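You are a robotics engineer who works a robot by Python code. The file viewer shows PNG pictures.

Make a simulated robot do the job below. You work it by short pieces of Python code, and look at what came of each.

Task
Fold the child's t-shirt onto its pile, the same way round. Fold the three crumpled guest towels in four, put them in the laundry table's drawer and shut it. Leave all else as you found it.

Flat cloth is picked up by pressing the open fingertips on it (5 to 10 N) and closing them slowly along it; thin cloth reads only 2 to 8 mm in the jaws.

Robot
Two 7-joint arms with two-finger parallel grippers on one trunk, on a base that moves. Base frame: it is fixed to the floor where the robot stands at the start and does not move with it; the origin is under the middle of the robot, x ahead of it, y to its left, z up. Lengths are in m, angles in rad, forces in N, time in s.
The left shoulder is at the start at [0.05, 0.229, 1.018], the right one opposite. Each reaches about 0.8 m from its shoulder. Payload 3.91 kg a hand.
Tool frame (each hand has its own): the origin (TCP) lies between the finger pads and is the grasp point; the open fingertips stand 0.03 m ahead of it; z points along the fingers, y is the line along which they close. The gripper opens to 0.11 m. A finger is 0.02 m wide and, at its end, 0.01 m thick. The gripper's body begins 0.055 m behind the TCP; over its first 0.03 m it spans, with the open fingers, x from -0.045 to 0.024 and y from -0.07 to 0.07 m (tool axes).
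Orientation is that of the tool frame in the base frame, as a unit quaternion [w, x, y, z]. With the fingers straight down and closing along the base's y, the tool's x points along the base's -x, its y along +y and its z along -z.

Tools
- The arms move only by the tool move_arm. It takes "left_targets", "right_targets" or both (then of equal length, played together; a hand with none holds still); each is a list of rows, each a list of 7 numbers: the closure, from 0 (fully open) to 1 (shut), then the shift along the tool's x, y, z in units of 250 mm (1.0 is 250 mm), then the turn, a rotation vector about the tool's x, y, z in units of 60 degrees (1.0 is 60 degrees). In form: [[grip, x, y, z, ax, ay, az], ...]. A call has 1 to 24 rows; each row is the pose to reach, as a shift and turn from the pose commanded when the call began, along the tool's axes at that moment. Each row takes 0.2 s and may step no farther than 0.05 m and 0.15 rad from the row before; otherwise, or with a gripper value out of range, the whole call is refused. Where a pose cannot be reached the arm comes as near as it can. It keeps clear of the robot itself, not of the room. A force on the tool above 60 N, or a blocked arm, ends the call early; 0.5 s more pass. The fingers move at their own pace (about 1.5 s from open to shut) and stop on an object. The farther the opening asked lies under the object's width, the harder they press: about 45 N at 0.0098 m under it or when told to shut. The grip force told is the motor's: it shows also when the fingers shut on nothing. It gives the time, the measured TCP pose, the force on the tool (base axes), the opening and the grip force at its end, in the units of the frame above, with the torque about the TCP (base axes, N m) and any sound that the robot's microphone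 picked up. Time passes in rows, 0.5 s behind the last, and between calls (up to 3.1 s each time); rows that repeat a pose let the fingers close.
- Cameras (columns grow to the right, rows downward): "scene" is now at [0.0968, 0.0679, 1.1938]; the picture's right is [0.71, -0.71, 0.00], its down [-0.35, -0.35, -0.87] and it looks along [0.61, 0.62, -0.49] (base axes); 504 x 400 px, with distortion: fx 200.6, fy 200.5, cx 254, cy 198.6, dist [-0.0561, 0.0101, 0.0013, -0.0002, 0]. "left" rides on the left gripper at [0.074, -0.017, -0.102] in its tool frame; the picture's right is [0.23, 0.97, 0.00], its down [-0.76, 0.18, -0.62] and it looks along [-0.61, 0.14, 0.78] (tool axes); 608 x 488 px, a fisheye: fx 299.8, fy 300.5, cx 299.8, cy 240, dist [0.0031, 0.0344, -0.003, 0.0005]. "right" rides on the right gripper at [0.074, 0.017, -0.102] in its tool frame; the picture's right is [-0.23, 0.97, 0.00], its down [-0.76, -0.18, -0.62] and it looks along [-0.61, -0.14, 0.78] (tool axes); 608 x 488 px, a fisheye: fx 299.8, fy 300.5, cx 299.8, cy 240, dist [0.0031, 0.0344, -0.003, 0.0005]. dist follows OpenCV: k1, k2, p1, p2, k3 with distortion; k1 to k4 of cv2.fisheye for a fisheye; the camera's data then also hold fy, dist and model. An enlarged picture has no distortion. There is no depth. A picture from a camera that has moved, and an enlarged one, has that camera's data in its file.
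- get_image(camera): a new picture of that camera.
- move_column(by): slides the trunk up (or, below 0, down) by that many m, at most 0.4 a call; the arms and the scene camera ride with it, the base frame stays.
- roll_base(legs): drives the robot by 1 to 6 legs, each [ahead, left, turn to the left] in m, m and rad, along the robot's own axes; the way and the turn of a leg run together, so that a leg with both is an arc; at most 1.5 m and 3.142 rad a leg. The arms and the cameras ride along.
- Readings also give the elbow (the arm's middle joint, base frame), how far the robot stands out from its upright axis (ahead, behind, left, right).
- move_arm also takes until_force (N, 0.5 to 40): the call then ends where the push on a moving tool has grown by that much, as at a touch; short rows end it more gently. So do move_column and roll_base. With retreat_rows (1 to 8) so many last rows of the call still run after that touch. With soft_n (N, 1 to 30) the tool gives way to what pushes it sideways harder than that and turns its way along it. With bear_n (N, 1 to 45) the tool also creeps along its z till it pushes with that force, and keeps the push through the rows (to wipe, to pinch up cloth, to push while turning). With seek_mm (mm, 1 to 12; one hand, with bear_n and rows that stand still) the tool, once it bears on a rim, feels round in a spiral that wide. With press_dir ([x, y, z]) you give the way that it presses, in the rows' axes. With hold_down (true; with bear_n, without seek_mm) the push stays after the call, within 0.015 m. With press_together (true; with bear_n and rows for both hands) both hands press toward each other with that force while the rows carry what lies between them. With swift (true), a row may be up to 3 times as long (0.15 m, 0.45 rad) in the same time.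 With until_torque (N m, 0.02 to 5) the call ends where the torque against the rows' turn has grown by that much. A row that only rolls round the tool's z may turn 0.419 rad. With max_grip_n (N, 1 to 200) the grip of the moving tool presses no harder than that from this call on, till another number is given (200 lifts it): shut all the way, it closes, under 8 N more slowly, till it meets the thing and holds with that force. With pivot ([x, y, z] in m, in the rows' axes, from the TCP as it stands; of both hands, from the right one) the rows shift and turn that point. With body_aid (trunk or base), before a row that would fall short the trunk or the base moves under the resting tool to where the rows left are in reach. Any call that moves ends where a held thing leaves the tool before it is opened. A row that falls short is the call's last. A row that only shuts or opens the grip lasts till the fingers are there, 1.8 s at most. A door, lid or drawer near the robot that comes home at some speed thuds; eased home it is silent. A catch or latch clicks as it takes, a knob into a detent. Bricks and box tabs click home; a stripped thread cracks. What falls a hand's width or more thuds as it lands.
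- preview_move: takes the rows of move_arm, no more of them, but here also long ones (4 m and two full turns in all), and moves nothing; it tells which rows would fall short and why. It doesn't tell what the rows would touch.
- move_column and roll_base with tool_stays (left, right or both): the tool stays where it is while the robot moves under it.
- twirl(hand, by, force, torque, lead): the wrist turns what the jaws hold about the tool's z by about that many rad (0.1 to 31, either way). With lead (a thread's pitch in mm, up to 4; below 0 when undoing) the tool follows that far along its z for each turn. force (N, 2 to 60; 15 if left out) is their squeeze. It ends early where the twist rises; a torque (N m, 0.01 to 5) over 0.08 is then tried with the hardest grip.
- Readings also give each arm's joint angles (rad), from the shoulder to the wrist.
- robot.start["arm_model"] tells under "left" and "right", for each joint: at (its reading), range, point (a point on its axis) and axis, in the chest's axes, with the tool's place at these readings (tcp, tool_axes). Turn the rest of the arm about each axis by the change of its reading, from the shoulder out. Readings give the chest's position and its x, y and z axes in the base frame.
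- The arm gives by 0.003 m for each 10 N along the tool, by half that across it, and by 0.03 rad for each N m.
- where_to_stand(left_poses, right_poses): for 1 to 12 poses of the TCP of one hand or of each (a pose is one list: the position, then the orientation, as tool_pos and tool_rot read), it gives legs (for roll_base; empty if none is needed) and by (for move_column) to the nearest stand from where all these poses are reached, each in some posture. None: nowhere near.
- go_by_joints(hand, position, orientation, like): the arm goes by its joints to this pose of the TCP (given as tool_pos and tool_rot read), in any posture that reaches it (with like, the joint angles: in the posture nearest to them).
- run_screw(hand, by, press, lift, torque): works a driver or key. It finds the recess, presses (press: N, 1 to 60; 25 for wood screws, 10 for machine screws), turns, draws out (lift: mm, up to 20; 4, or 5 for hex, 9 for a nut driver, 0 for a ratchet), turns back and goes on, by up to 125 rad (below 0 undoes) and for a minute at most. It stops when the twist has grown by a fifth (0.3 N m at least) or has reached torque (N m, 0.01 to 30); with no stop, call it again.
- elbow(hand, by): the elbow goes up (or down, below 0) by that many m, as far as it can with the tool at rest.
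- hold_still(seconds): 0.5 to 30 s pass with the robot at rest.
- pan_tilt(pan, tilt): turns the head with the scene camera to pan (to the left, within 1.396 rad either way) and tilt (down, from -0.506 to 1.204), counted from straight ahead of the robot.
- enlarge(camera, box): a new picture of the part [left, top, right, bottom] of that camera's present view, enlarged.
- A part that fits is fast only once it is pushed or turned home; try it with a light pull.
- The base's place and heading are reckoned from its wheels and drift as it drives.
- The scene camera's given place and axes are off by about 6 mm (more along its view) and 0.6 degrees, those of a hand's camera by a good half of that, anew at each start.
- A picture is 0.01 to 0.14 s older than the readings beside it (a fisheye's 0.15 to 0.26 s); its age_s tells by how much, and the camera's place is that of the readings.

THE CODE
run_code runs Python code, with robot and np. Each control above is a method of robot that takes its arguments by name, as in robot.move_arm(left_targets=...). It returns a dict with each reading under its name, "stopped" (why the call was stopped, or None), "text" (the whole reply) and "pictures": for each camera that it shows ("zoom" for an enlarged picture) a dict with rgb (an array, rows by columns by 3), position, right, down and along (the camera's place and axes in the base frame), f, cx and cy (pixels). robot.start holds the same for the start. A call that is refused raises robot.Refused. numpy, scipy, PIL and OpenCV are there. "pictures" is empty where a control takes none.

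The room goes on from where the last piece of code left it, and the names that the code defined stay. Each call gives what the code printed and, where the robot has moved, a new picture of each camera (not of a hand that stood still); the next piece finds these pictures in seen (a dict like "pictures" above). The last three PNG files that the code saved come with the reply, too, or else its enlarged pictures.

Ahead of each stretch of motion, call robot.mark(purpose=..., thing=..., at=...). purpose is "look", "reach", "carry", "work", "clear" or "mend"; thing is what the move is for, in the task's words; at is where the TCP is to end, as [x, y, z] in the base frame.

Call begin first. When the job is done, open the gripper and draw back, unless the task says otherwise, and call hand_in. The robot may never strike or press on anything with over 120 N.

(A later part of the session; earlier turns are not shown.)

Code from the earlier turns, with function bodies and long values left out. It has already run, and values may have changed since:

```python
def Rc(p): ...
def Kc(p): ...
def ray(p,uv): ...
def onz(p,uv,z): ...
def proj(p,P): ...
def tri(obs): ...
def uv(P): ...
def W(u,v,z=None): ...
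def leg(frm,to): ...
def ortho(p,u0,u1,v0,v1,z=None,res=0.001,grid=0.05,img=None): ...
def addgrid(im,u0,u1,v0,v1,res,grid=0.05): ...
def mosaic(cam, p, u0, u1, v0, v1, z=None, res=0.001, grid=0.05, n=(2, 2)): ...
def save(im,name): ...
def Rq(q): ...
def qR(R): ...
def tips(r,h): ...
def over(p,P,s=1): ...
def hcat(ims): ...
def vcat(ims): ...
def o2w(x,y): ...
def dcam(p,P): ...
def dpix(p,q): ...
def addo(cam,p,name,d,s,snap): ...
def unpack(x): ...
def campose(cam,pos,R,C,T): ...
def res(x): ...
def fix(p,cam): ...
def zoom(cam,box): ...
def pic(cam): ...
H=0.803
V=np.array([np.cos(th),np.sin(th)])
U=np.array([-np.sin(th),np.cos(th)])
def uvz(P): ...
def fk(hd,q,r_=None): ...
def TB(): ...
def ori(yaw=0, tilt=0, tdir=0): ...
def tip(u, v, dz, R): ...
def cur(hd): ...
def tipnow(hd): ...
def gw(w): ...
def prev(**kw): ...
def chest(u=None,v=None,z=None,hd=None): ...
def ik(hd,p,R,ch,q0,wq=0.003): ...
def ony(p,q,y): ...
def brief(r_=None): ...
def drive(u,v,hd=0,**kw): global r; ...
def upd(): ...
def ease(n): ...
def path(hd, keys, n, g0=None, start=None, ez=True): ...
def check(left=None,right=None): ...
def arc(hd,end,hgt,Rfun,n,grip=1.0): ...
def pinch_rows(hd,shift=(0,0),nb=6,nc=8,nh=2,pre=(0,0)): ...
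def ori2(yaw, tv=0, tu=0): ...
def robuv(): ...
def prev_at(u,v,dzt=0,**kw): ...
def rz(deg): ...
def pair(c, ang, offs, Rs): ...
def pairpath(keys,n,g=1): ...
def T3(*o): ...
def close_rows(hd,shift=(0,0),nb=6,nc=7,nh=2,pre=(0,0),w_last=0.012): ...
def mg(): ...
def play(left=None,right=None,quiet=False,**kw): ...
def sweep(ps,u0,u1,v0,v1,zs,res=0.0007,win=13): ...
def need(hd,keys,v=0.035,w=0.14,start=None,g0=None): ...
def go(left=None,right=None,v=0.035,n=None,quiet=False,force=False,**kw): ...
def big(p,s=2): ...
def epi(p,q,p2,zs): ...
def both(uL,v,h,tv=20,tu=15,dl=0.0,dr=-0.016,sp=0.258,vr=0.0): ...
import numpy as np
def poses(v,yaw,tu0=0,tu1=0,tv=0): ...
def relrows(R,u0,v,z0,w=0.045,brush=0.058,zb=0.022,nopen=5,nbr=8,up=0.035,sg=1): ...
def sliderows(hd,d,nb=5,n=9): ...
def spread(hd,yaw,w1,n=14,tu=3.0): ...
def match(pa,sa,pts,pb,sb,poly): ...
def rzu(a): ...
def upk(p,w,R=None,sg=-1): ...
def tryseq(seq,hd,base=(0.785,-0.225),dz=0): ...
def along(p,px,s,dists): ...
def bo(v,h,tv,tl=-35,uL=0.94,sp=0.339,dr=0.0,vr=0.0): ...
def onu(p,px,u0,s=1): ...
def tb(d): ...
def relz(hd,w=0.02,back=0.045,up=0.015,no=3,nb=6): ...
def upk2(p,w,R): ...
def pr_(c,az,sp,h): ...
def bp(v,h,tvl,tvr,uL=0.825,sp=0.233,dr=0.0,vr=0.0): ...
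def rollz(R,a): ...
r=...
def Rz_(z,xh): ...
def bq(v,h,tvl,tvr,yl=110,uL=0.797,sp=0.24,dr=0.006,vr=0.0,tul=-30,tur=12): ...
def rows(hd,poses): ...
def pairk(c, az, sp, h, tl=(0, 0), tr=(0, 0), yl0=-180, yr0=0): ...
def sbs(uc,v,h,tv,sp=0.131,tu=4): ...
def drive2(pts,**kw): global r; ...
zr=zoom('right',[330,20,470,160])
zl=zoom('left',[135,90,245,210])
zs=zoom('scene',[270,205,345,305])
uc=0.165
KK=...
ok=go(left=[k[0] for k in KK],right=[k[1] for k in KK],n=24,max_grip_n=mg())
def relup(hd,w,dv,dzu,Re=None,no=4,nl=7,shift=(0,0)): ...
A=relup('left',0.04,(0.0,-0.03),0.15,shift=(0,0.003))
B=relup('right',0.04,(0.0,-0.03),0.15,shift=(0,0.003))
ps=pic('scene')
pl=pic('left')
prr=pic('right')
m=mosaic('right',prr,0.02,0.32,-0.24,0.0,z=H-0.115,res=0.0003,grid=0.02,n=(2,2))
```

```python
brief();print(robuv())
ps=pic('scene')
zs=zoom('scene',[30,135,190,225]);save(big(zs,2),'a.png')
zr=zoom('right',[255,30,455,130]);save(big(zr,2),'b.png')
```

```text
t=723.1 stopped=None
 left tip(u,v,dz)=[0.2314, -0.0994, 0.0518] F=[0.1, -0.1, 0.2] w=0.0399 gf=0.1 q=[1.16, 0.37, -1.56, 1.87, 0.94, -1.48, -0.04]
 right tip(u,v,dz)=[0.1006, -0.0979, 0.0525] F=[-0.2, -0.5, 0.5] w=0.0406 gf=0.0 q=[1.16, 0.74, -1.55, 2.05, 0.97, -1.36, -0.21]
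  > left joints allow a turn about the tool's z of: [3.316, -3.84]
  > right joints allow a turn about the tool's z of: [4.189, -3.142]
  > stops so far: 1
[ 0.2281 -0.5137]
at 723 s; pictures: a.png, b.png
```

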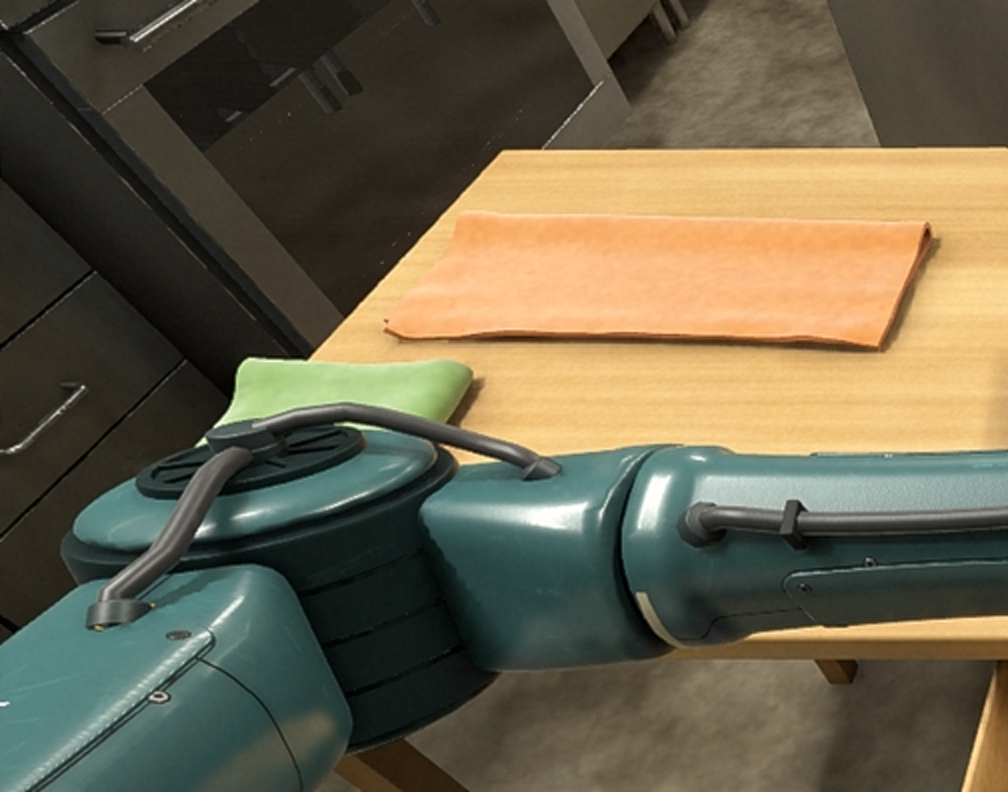

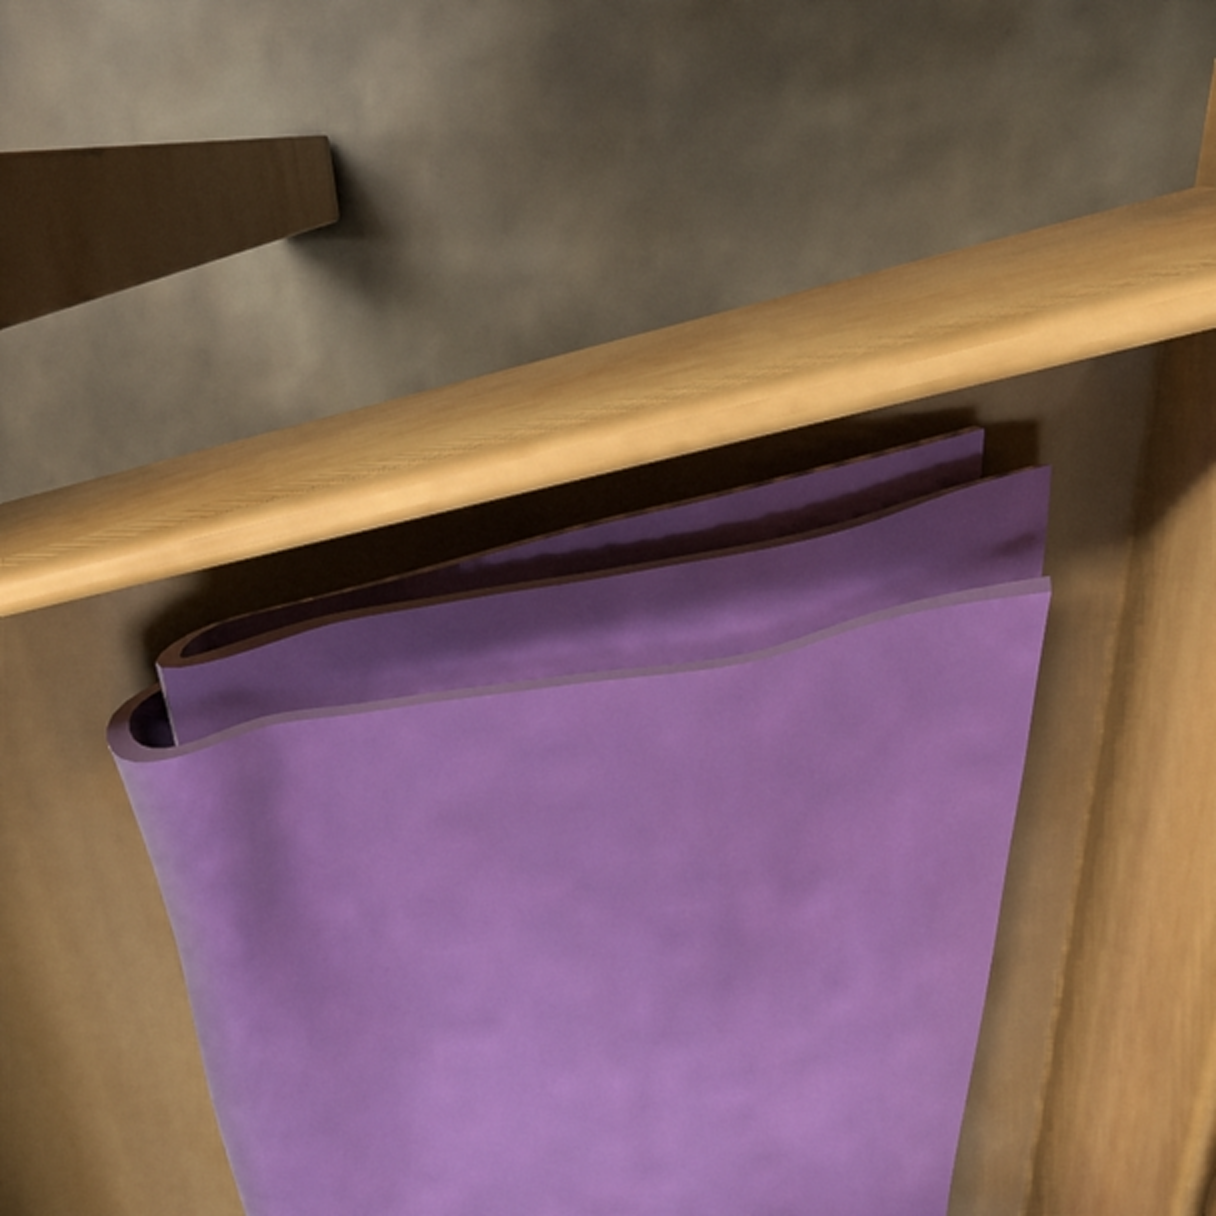

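```python
ru=robuv();B0=np.array([0.785,-0.262]);off=np.r_[ru-B0,0]
RLg=ori2(0,5,12);RRg=ori2(179.9,-2,12)
GL=np.array([0.88,0.062,0.0]);GR=np.array([0.88,0.208,0.0])
Lk=[((0.30,-0.16,0.085),ori2(-45,10,4),gw(0.045)),(GL+off+[0,0,0.085],RLg,gw(0.048))]
Rk=[((0.20,-0.05,0.085),ori2(135,6,8),gw(0.045)),(GR+off+[0,0,0.085],RRg,gw(0.048))]
n=16;A=path('left',Lk,n);B=path('right',Rk,n)
A2=A+[(tip(*(GL+off+[0,0,h]),R),R,1) for h,R in((0.005,RLg),(0.08,ori2(0,8,5)),(0.14,ori2(0,12,0)))]
B2=B+[(tip(*(GR+off+[0,0,h]),R),R,1) for h,R in((0.005,RRg),(0.08,ori2(179.9,0,8)),(0.14,ori2(179.9,2,5)))]
check(A2,B2)
```

```text
every row is in reach
at 723 s; pictures: scene
```

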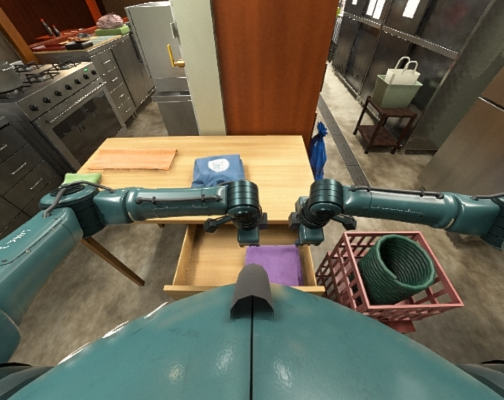

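```python
robot.mark(purpose="reach",thing="green guest towel",at=tip(*(GR+[0,0,0.085]),RRg).tolist())
ok=go(left=Lk,right=Rk,n=14);print(ok)
if ok and 'out of reach' not in r['text']:
    drive2([(0.72,-0.49),(0.785,-0.265)]);brief()
    ps=pic('scene');pl=pic('left');prr=pic('right')
    for i,(cam,p) in enumerate((('scene',ps),('left',pl),('right',prr))):
        m=mosaic(cam,p,0.78,1.06,0.0,0.28,z=H+0.012,res=0.00035,grid=0.02,n=(2,2));save(m,'abc'[i]+'.png')
```

```text
t=726.6 stopped=None
 left tip(u,v,dz)=[0.3225, -0.19, 0.0853] F=[0.1, -0.2, 0.0] w=0.0490 gf=0.0 q=[1.27, 0.48, -1.64, 2.17, 1.18, -1.77, 1.7]
 right tip(u,v,dz)=[0.3241, -0.0434, 0.0842] F=[0.0, -0.6, 0.1] w=0.0465 gf=0.1 q=[1.33, 0.03, -1.55, 1.24, 1.45, -1.33, -1.95]
  > left joints allow a turn about the tool's z of: [4.712, -1.396]
  > right joints allow a turn about the tool's z of: [5.061, -1.047]
  > stops so far: 1
True
robot [[ 0.7914 -0.2631]] -0.0024 None
t=733.0 stopped=None
 left tip(u,v,dz)=[0.8883, 0.0596, 0.0848] F=[-0.1, -0.2, 0.3] w=0.0490 gf=0.1 q=[1.27, 0.48, -1.64, 2.17, 1.18, -1.77, 1.7]
 right tip(u,v,dz)=[0.8896, 0.2061, 0.084] F=[0.0, -0.6, 0.1] w=0.0465 gf=0.0 q=[1.33, 0.03, -1.55, 1.24, 1.45, -1.33, -1.95]
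  > stops so far: 1
at 733 s; pictures: scene, right, left, a.png, b.png, c.png
```

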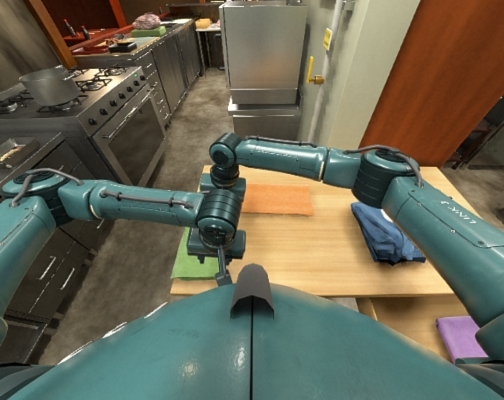

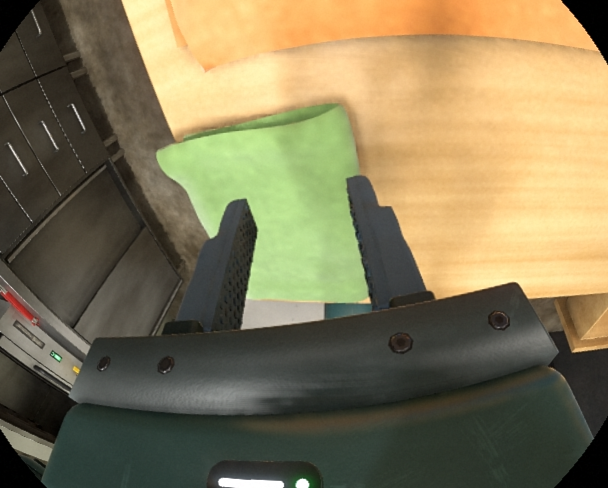

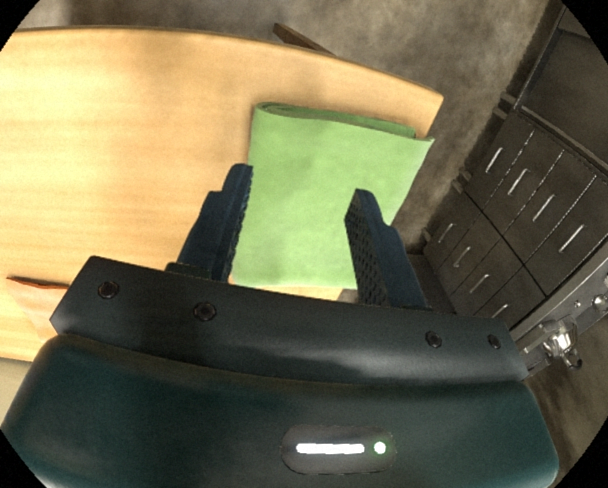

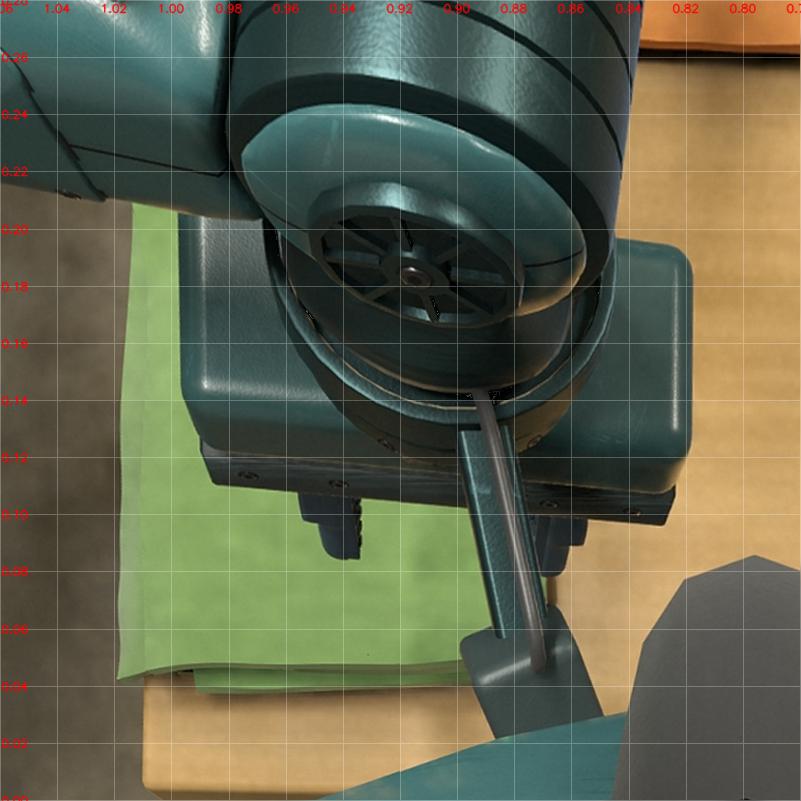

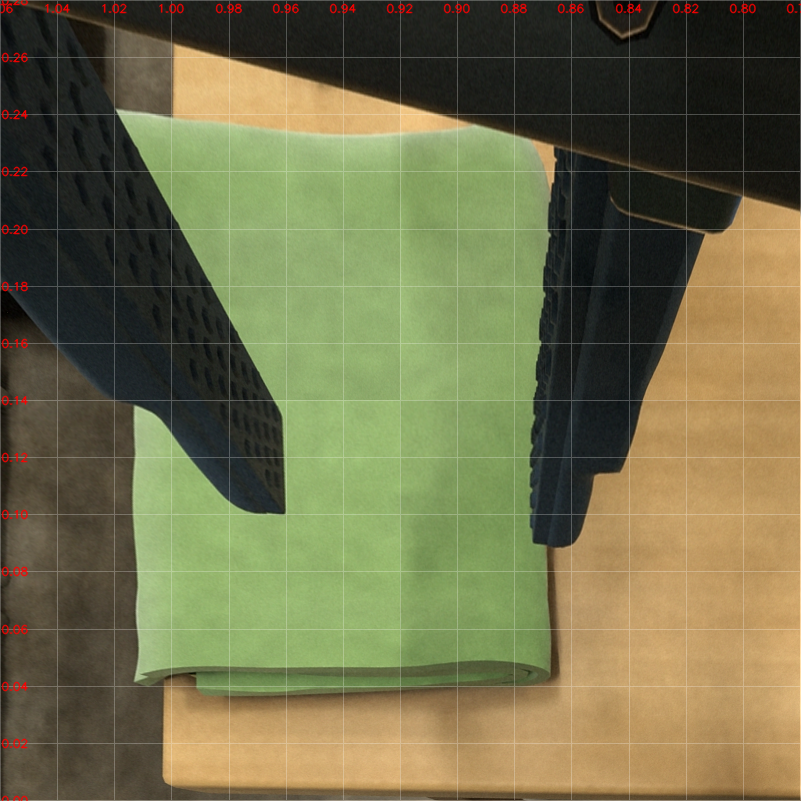

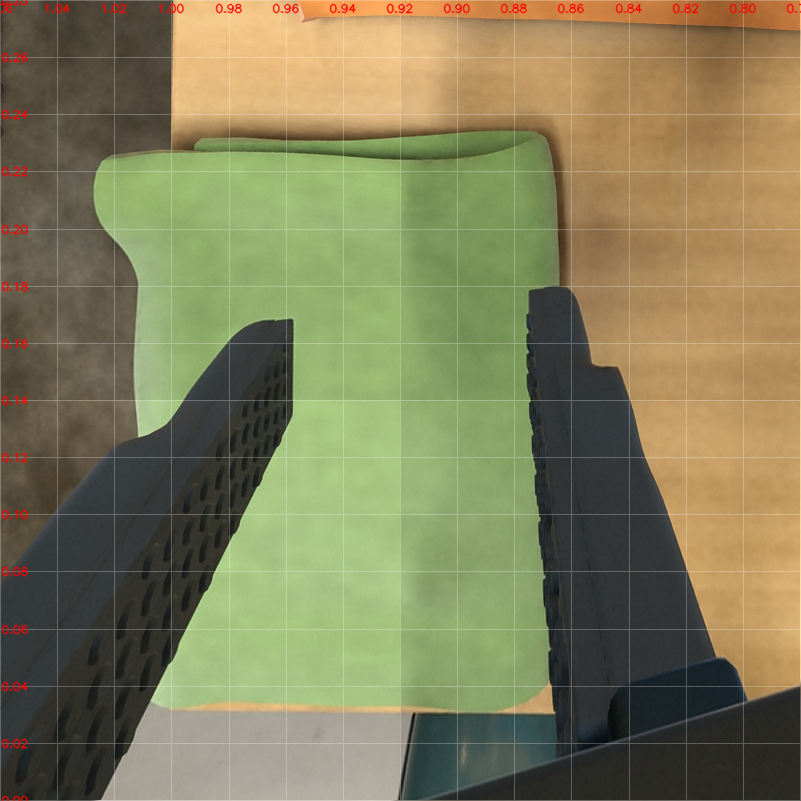

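```python
zl=zoom('left',[235,85,325,145]);zr=zoom('right',[275,85,375,155])
save(hcat([zl['rgb'],zr['rgb']]),'a.png')
zs=zoom('scene',[165,255,245,295]);save(big(zs,2),'b.png')
```

```text
at 733 s; pictures: a.png, b.png
```

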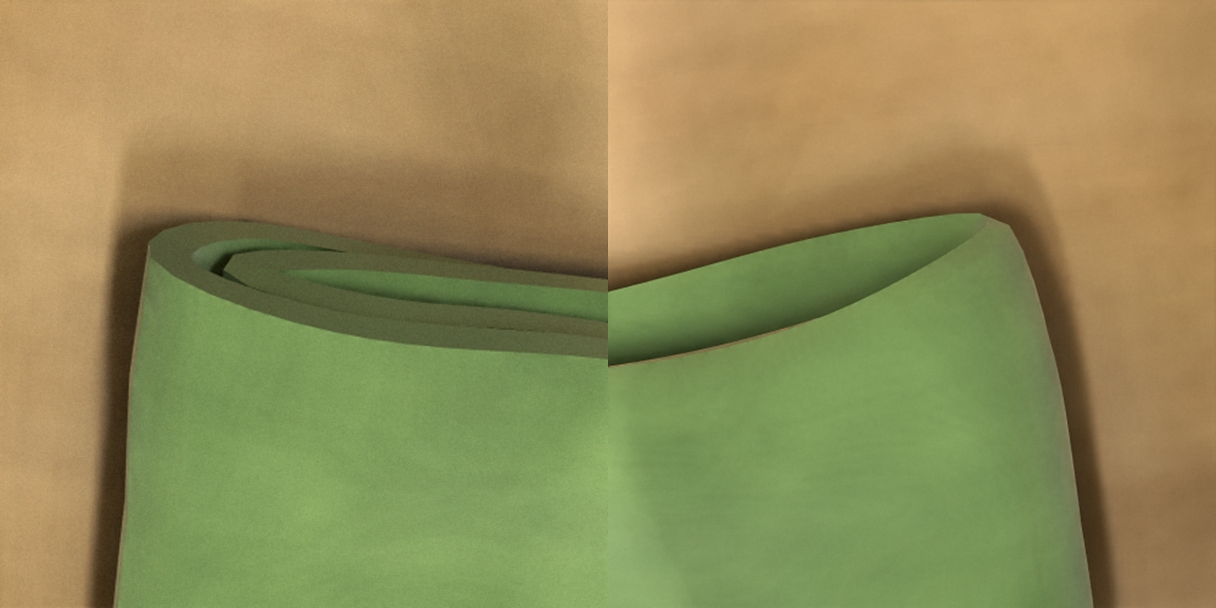

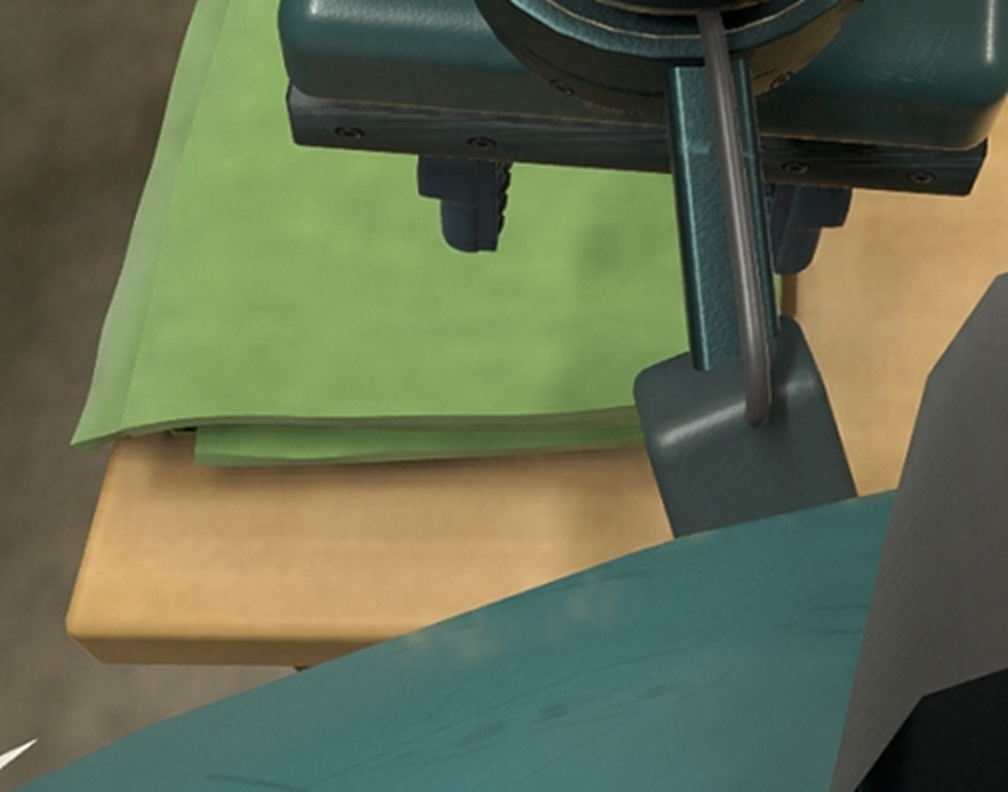

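```python
GL=np.array([0.8795,0.064,0.024]);GR=np.array([0.878,0.206,0.024])
robot.mark(purpose="reach",thing="green guest towel",at=tip(*GR,RRg).tolist())
ok=go(left=[(GL,RLg,gw(0.048))],right=[(GR,RRg,gw(0.048))],n=5,quiet=True);print(ok)
if ok:
    A=close_rows('left');B=close_rows('right')
    play(A,B,bear_n=6)
    zl=zoom('left',[230,100,410,260]);zr=zoom('right',[200,110,380,270])
    save(hcat([zl['rgb'],zr['rgb']]),'a.png')
```

```text
True
t=740.3 stopped=None
 left tip(u,v,dz)=[0.8829, 0.0659, 0.0104] F=[-0.1, -0.2, 6.5] w=0.0095 gf=41.4 q=[1.14, 0.45, -1.74, 2.03, 0.99, -1.65, 1.65]
 right tip(u,v,dz)=[0.8831, 0.2046, 0.0115] F=[0.0, 0.2, 6.5] w=0.0098 gf=37.6 q=[1.2, 0.02, -1.6, 1.16, 1.36, -1.21, -2.0]
  > left joints allow a turn about the tool's z of: [4.887, -1.745]
  > right joints allow a turn about the tool's z of: [5.411, -0.873]
  > stops so far: 1
at 740 s; pictures: scene, right, left, a.png
```

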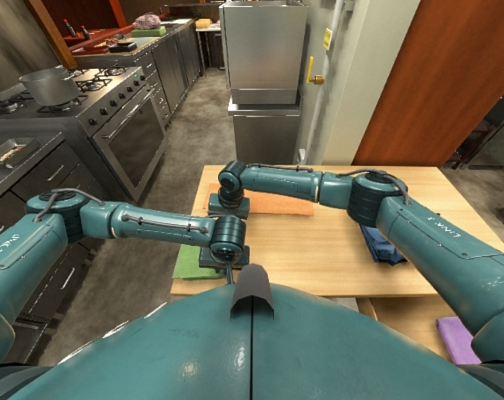

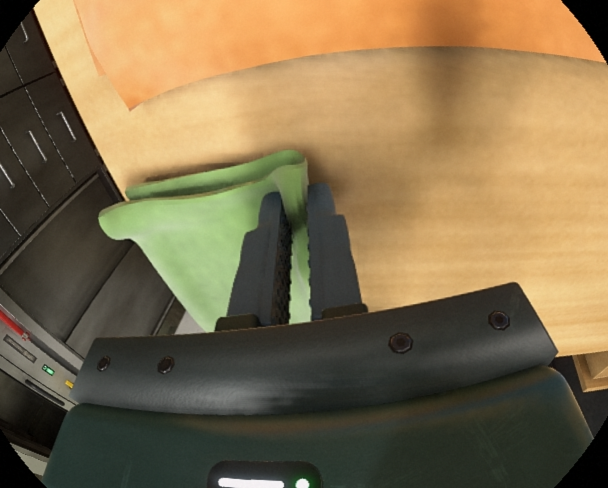

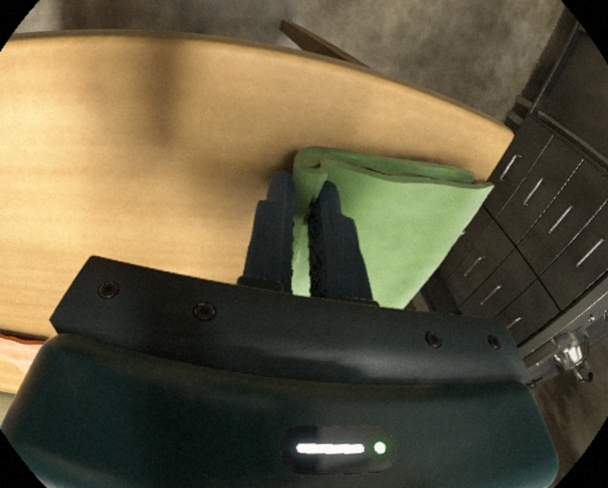

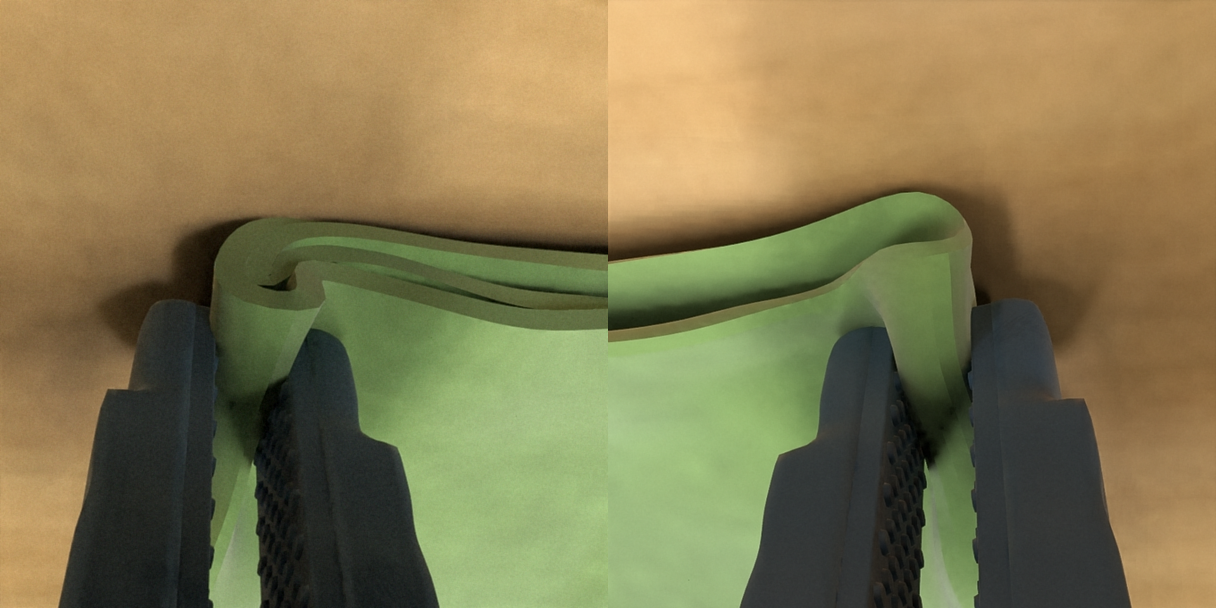

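```python
tl,tr=tipnow('left'),tipnow('right')
Lk=[((tl[0]+0.003,tl[1]-0.002,0.07),ori2(0,7,8),1),((tl[0]+0.003,tl[1]-0.002,0.15),ori2(0,12,0),1)]
Rk=[((tr[0]+0.003,tr[1],0.07),ori2(179.9,0,8),1),((tr[0]+0.003,tr[1],0.15),ori2(179.9,2,3),1)]
robot.mark(purpose="carry",thing="green guest towel",at=tip(*Rk[-1][0],Rk[-1][1]).tolist())
ok=go(left=Lk,right=Rk,n=11);print(ok)
zl=zoom('left',[200,40,440,280]);zr=zoom('right',[170,40,410,280])
save(hcat([zl['rgb'],zr['rgb']]),'a.png')
```

```text
t=743.0 stopped=None
 left tip(u,v,dz)=[0.8866, 0.0653, 0.1472] F=[2.0, 0.9, -0.6] w=0.0084 gf=36.7 q=[1.33, 0.63, -1.48, 2.37, 1.2, -1.7, 1.7]
 right tip(u,v,dz)=[0.8855, 0.2053, 0.1466] F=[-2.2, -1.3, -0.3] w=0.0095 gf=35.3 q=[1.47, -0.04, -1.53, 1.26, 1.44, -1.53, -1.85]
  > left joints allow a turn about the tool's z of: [4.887, -1.396]
  > right joints allow a turn about the tool's z of: [4.887, -1.047]
  > stops so far: 1
True
at 743 s; pictures: scene, right, left, a.png
```

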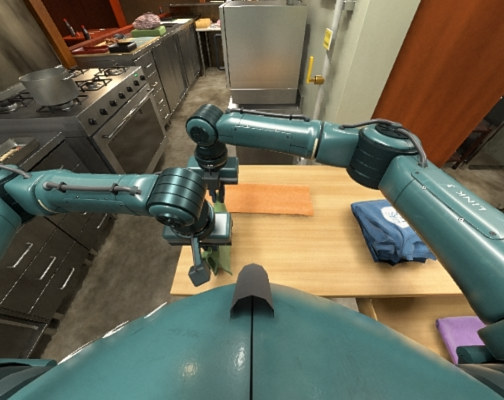

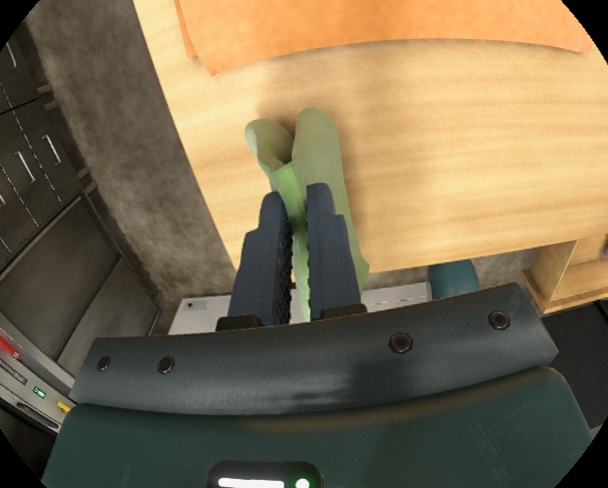

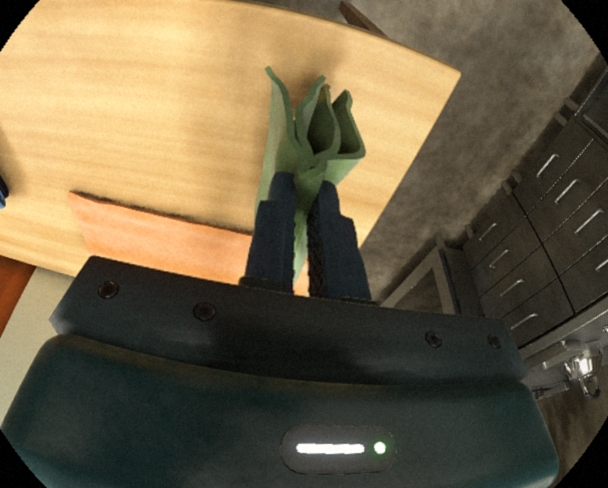

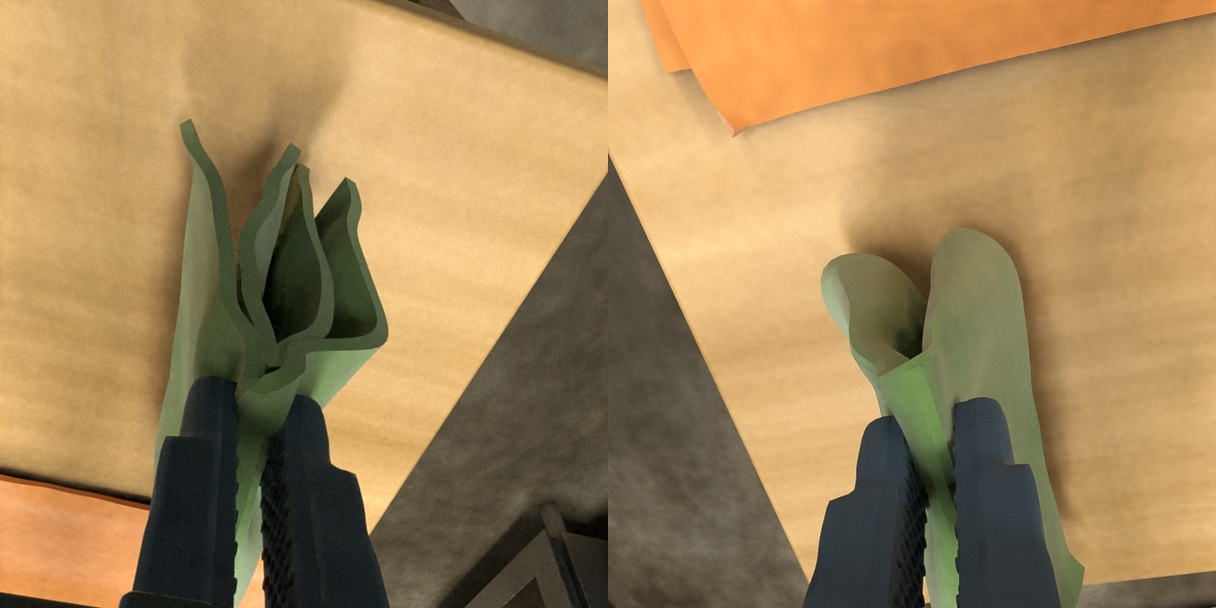

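```python
def pairm(c,az,sp,h,tl=(0,0),tr=(0,0)):
    # mirror set-up: right hand far; az = clockwise turn
    d=np.array([-np.sin(np.radians(az)),np.cos(np.radians(az))])*sp/2
    return ((c[0]-d[0],c[1]-d[1],h),ori2(0-az,*tl),1),((c[0]+d[0],c[1]+d[1],h),ori2(179.9-az,*tr),1)
spg=0.138
KK=[pairm((0.865,0.125),20,spg,0.168,(11,-1),(4,3)),pairm((0.82,0.10),55,spg,0.17,(8,-3),(6,4)),pairm((0.745,0.065),90,spg,0.165,(4,-4),(4,4))]
robot.mark(purpose="carry",thing="green guest towel",at=tip(*KK[-1][1][0],KK[-1][1][1]).tolist())
ok=go(left=[k[0] for k in KK],right=[k[1] for k in KK],n=16);print(ok)
ps=pic('scene');pl=pic('left');prr=pic('right')
zs=zoom('scene',[220,195,340,295]);zl=zoom('left',[180,40,420,280]);zr=zoom('right',[190,40,430,280])
save(big(zs,2),'a.png');save(big(zl,2),'b.png');save(big(zr,2),'c.png')
```

```text
t=746.8 stopped=None
 left tip(u,v,dz)=[0.8127, 0.064, 0.1648] F=[0.1, -1.0, -0.2] w=0.0073 gf=32.5 q=[1.47, 0.42, -1.52, 2.18, 1.42, -1.58, 0.18]
 right tip(u,v,dz)=[0.6768, 0.0648, 0.1645] F=[0.1, 0.2, 0.2] w=0.0091 gf=34.5 q=[1.38, 0.74, -1.41, 2.33, 1.41, -1.62, 0.0]
  > left joints allow a turn about the tool's z of: [3.142, -2.967]
  > right joints allow a turn about the tool's z of: [2.967, -2.967]
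  > stops so far: 1
True
at 747 s; pictures: scene, right, left, a.png, b.png, c.png
```

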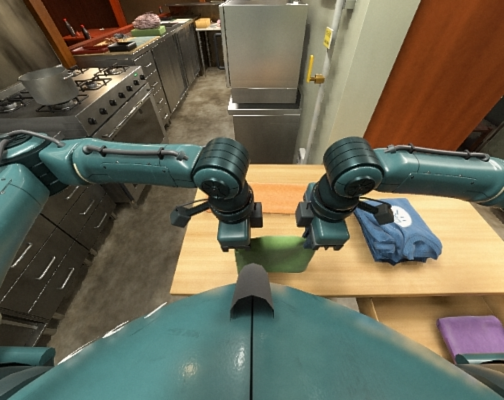

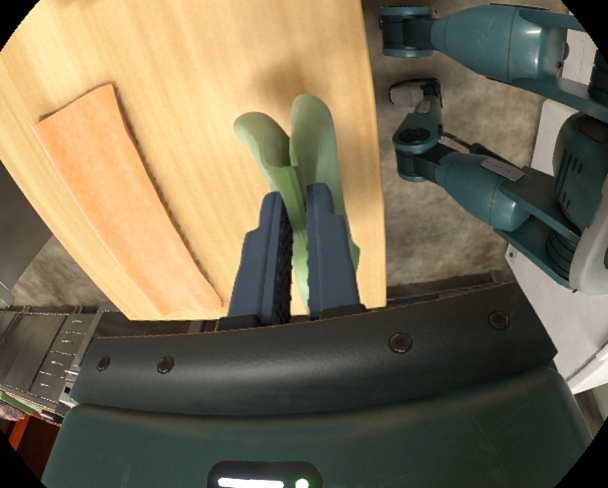

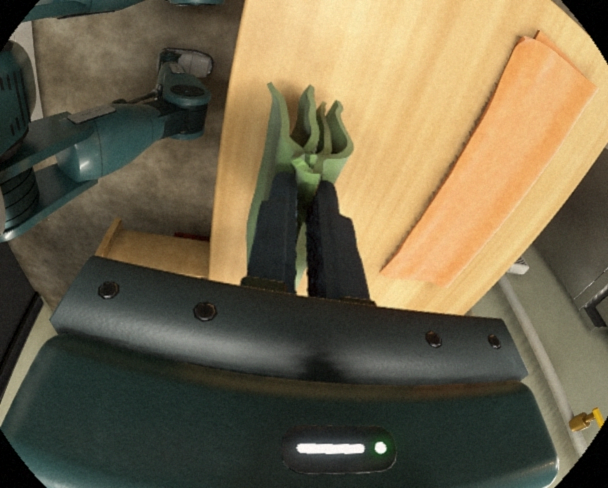

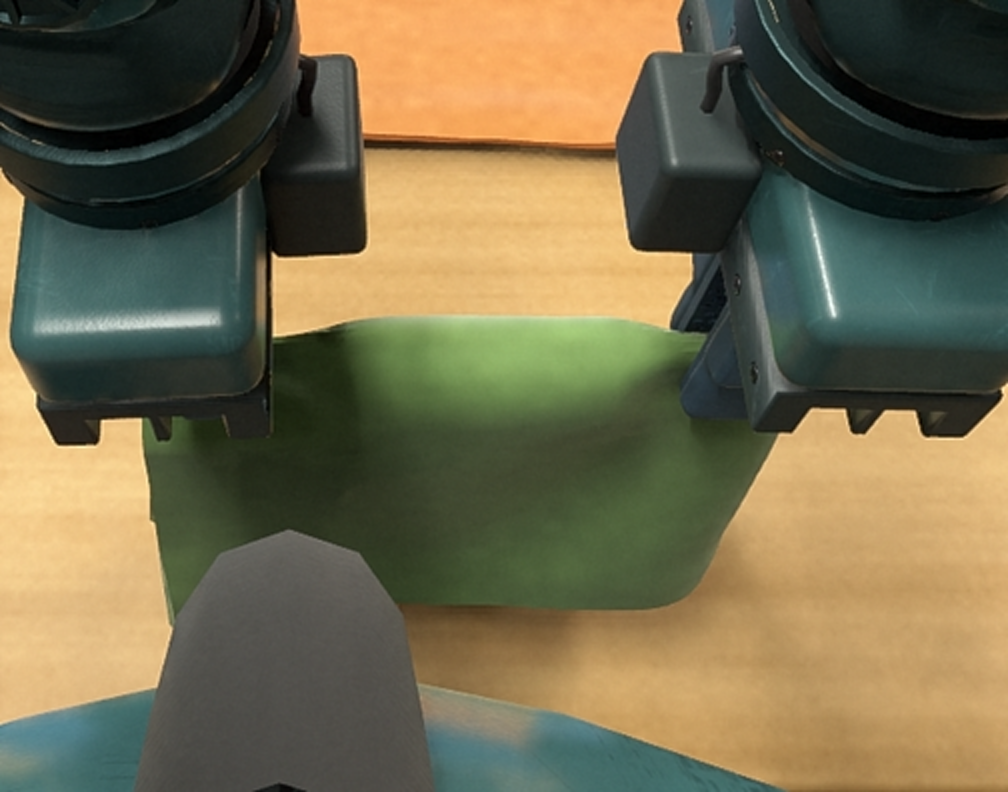

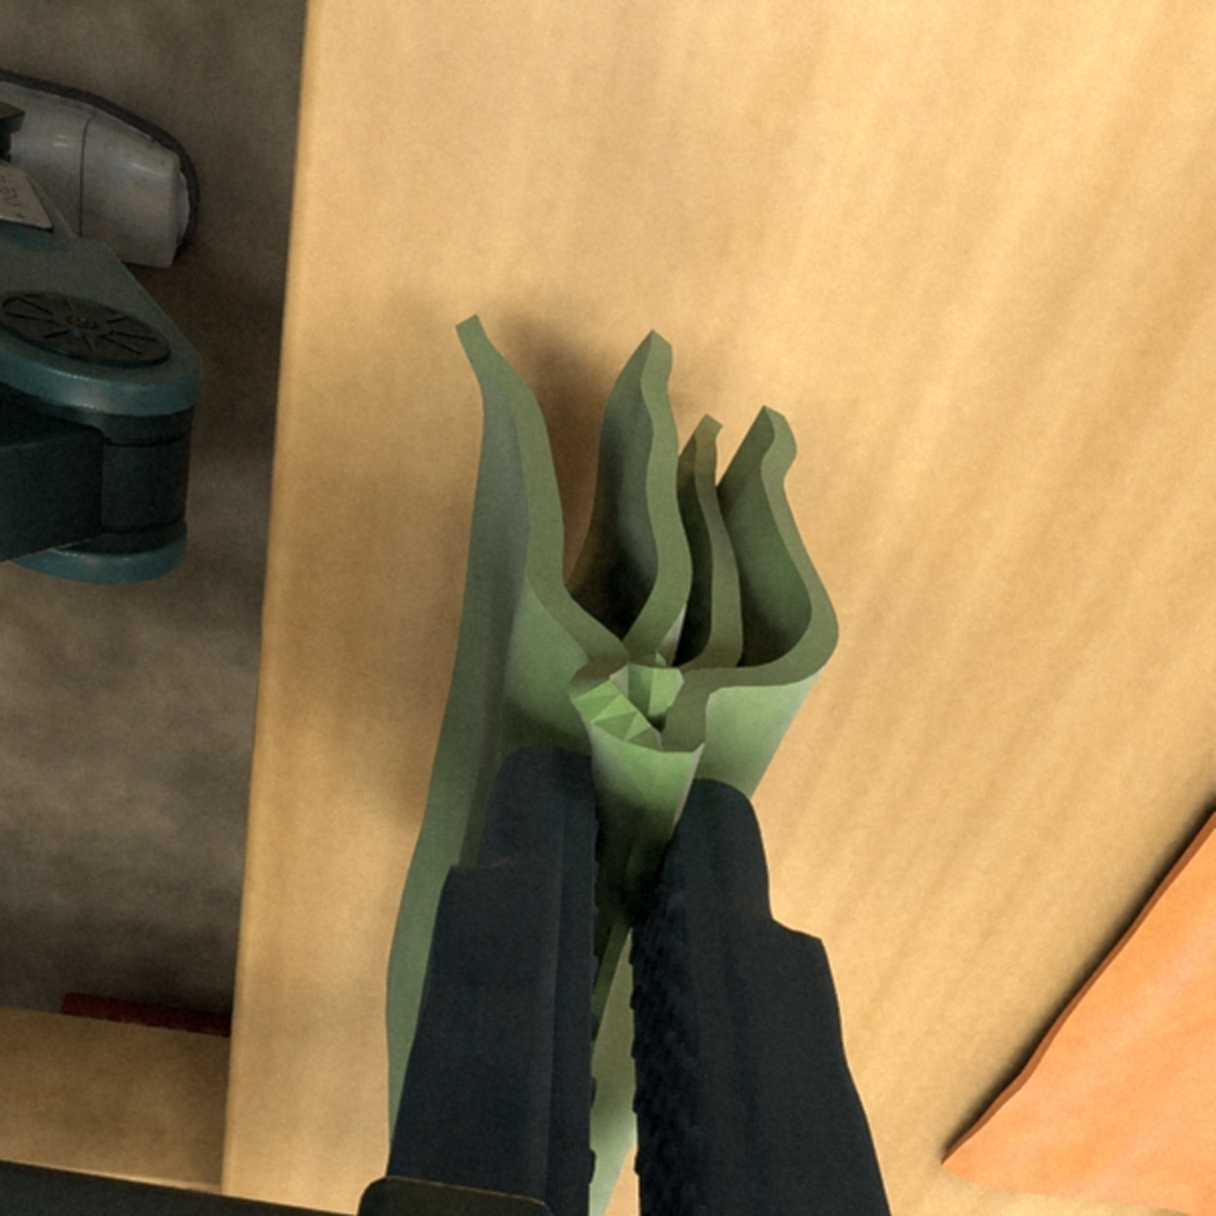

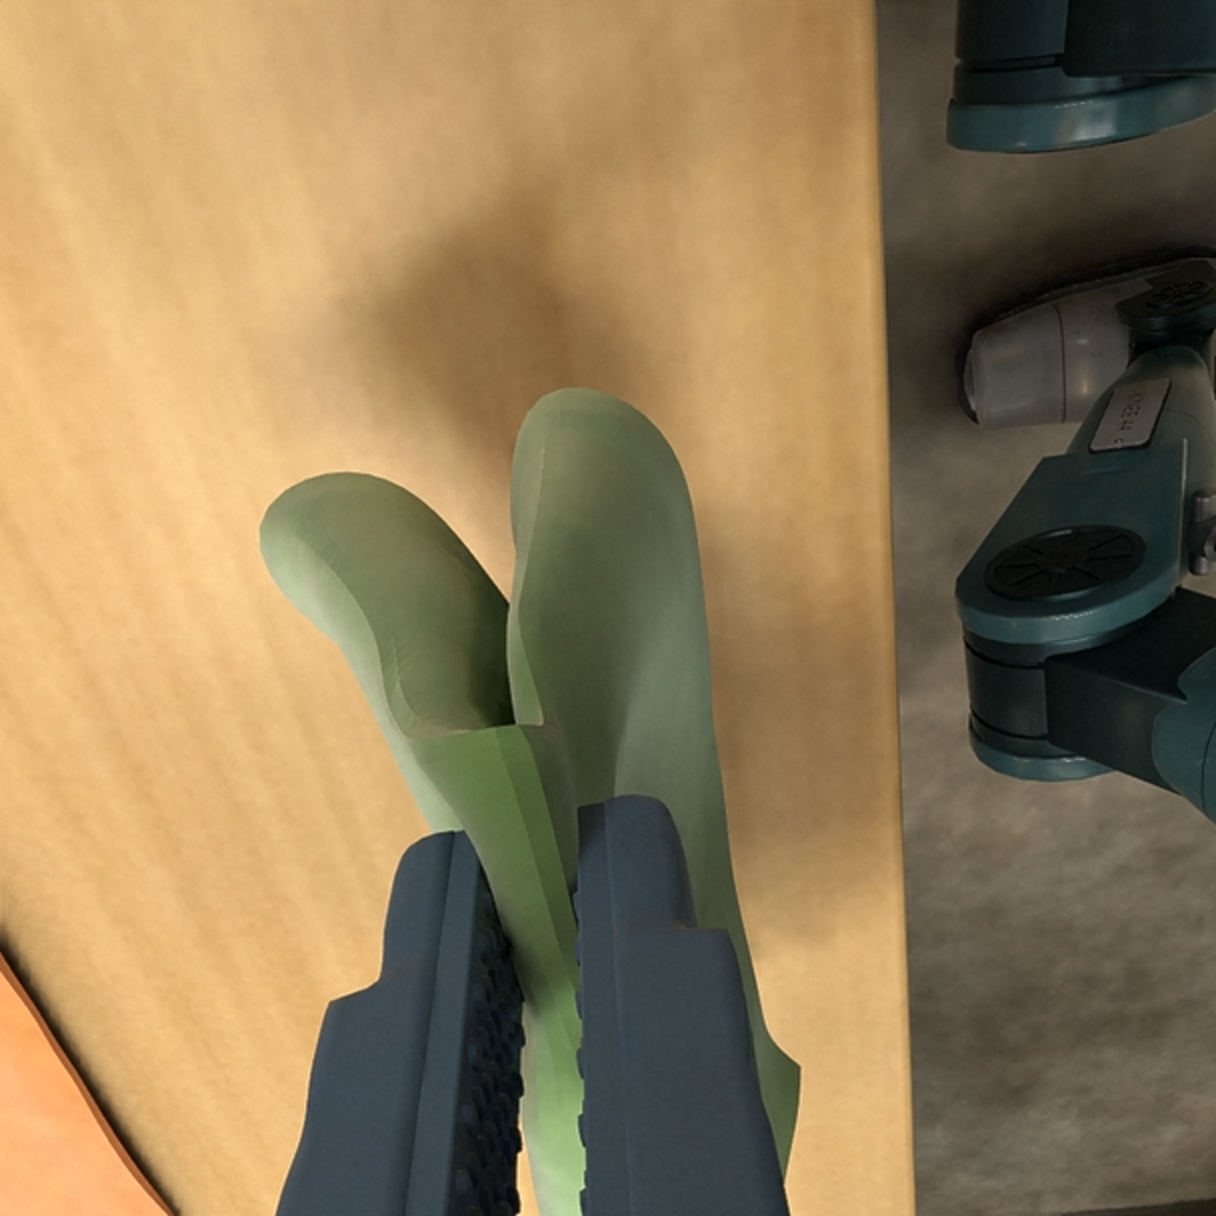

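```python
robot.mark(purpose="carry",thing="green guest towel",at=W(0.29,-0.185,H+0.195).tolist())
drive2([(0.75,-0.495),(0.41,-0.507)]);brief()
ps=pic('scene');pl=pic('left');prr=pic('right')
save(big(ps,2),'a.png');save(hcat([big(pl,1),big(prr,1)]),'b.png')
```

```text
robot [[ 0.4045 -0.5046]] -0.0074 None
t=751.9 stopped=None
 left tip(u,v,dz)=[0.4257, -0.1809, 0.1648] F=[-0.1, -0.9, -0.2] w=0.0073 gf=33.0 q=[1.48, 0.42, -1.52, 2.18, 1.42, -1.58, 0.18]
 right tip(u,v,dz)=[0.2892, -0.1804, 0.1647] F=[-0.4, 0.3, -0.2] w=0.0091 gf=33.6 q=[1.38, 0.74, -1.41, 2.33, 1.42, -1.62, -0.0]
  > stops so far: 1
at 752 s; pictures: scene, right, left, a.png, b.png
```

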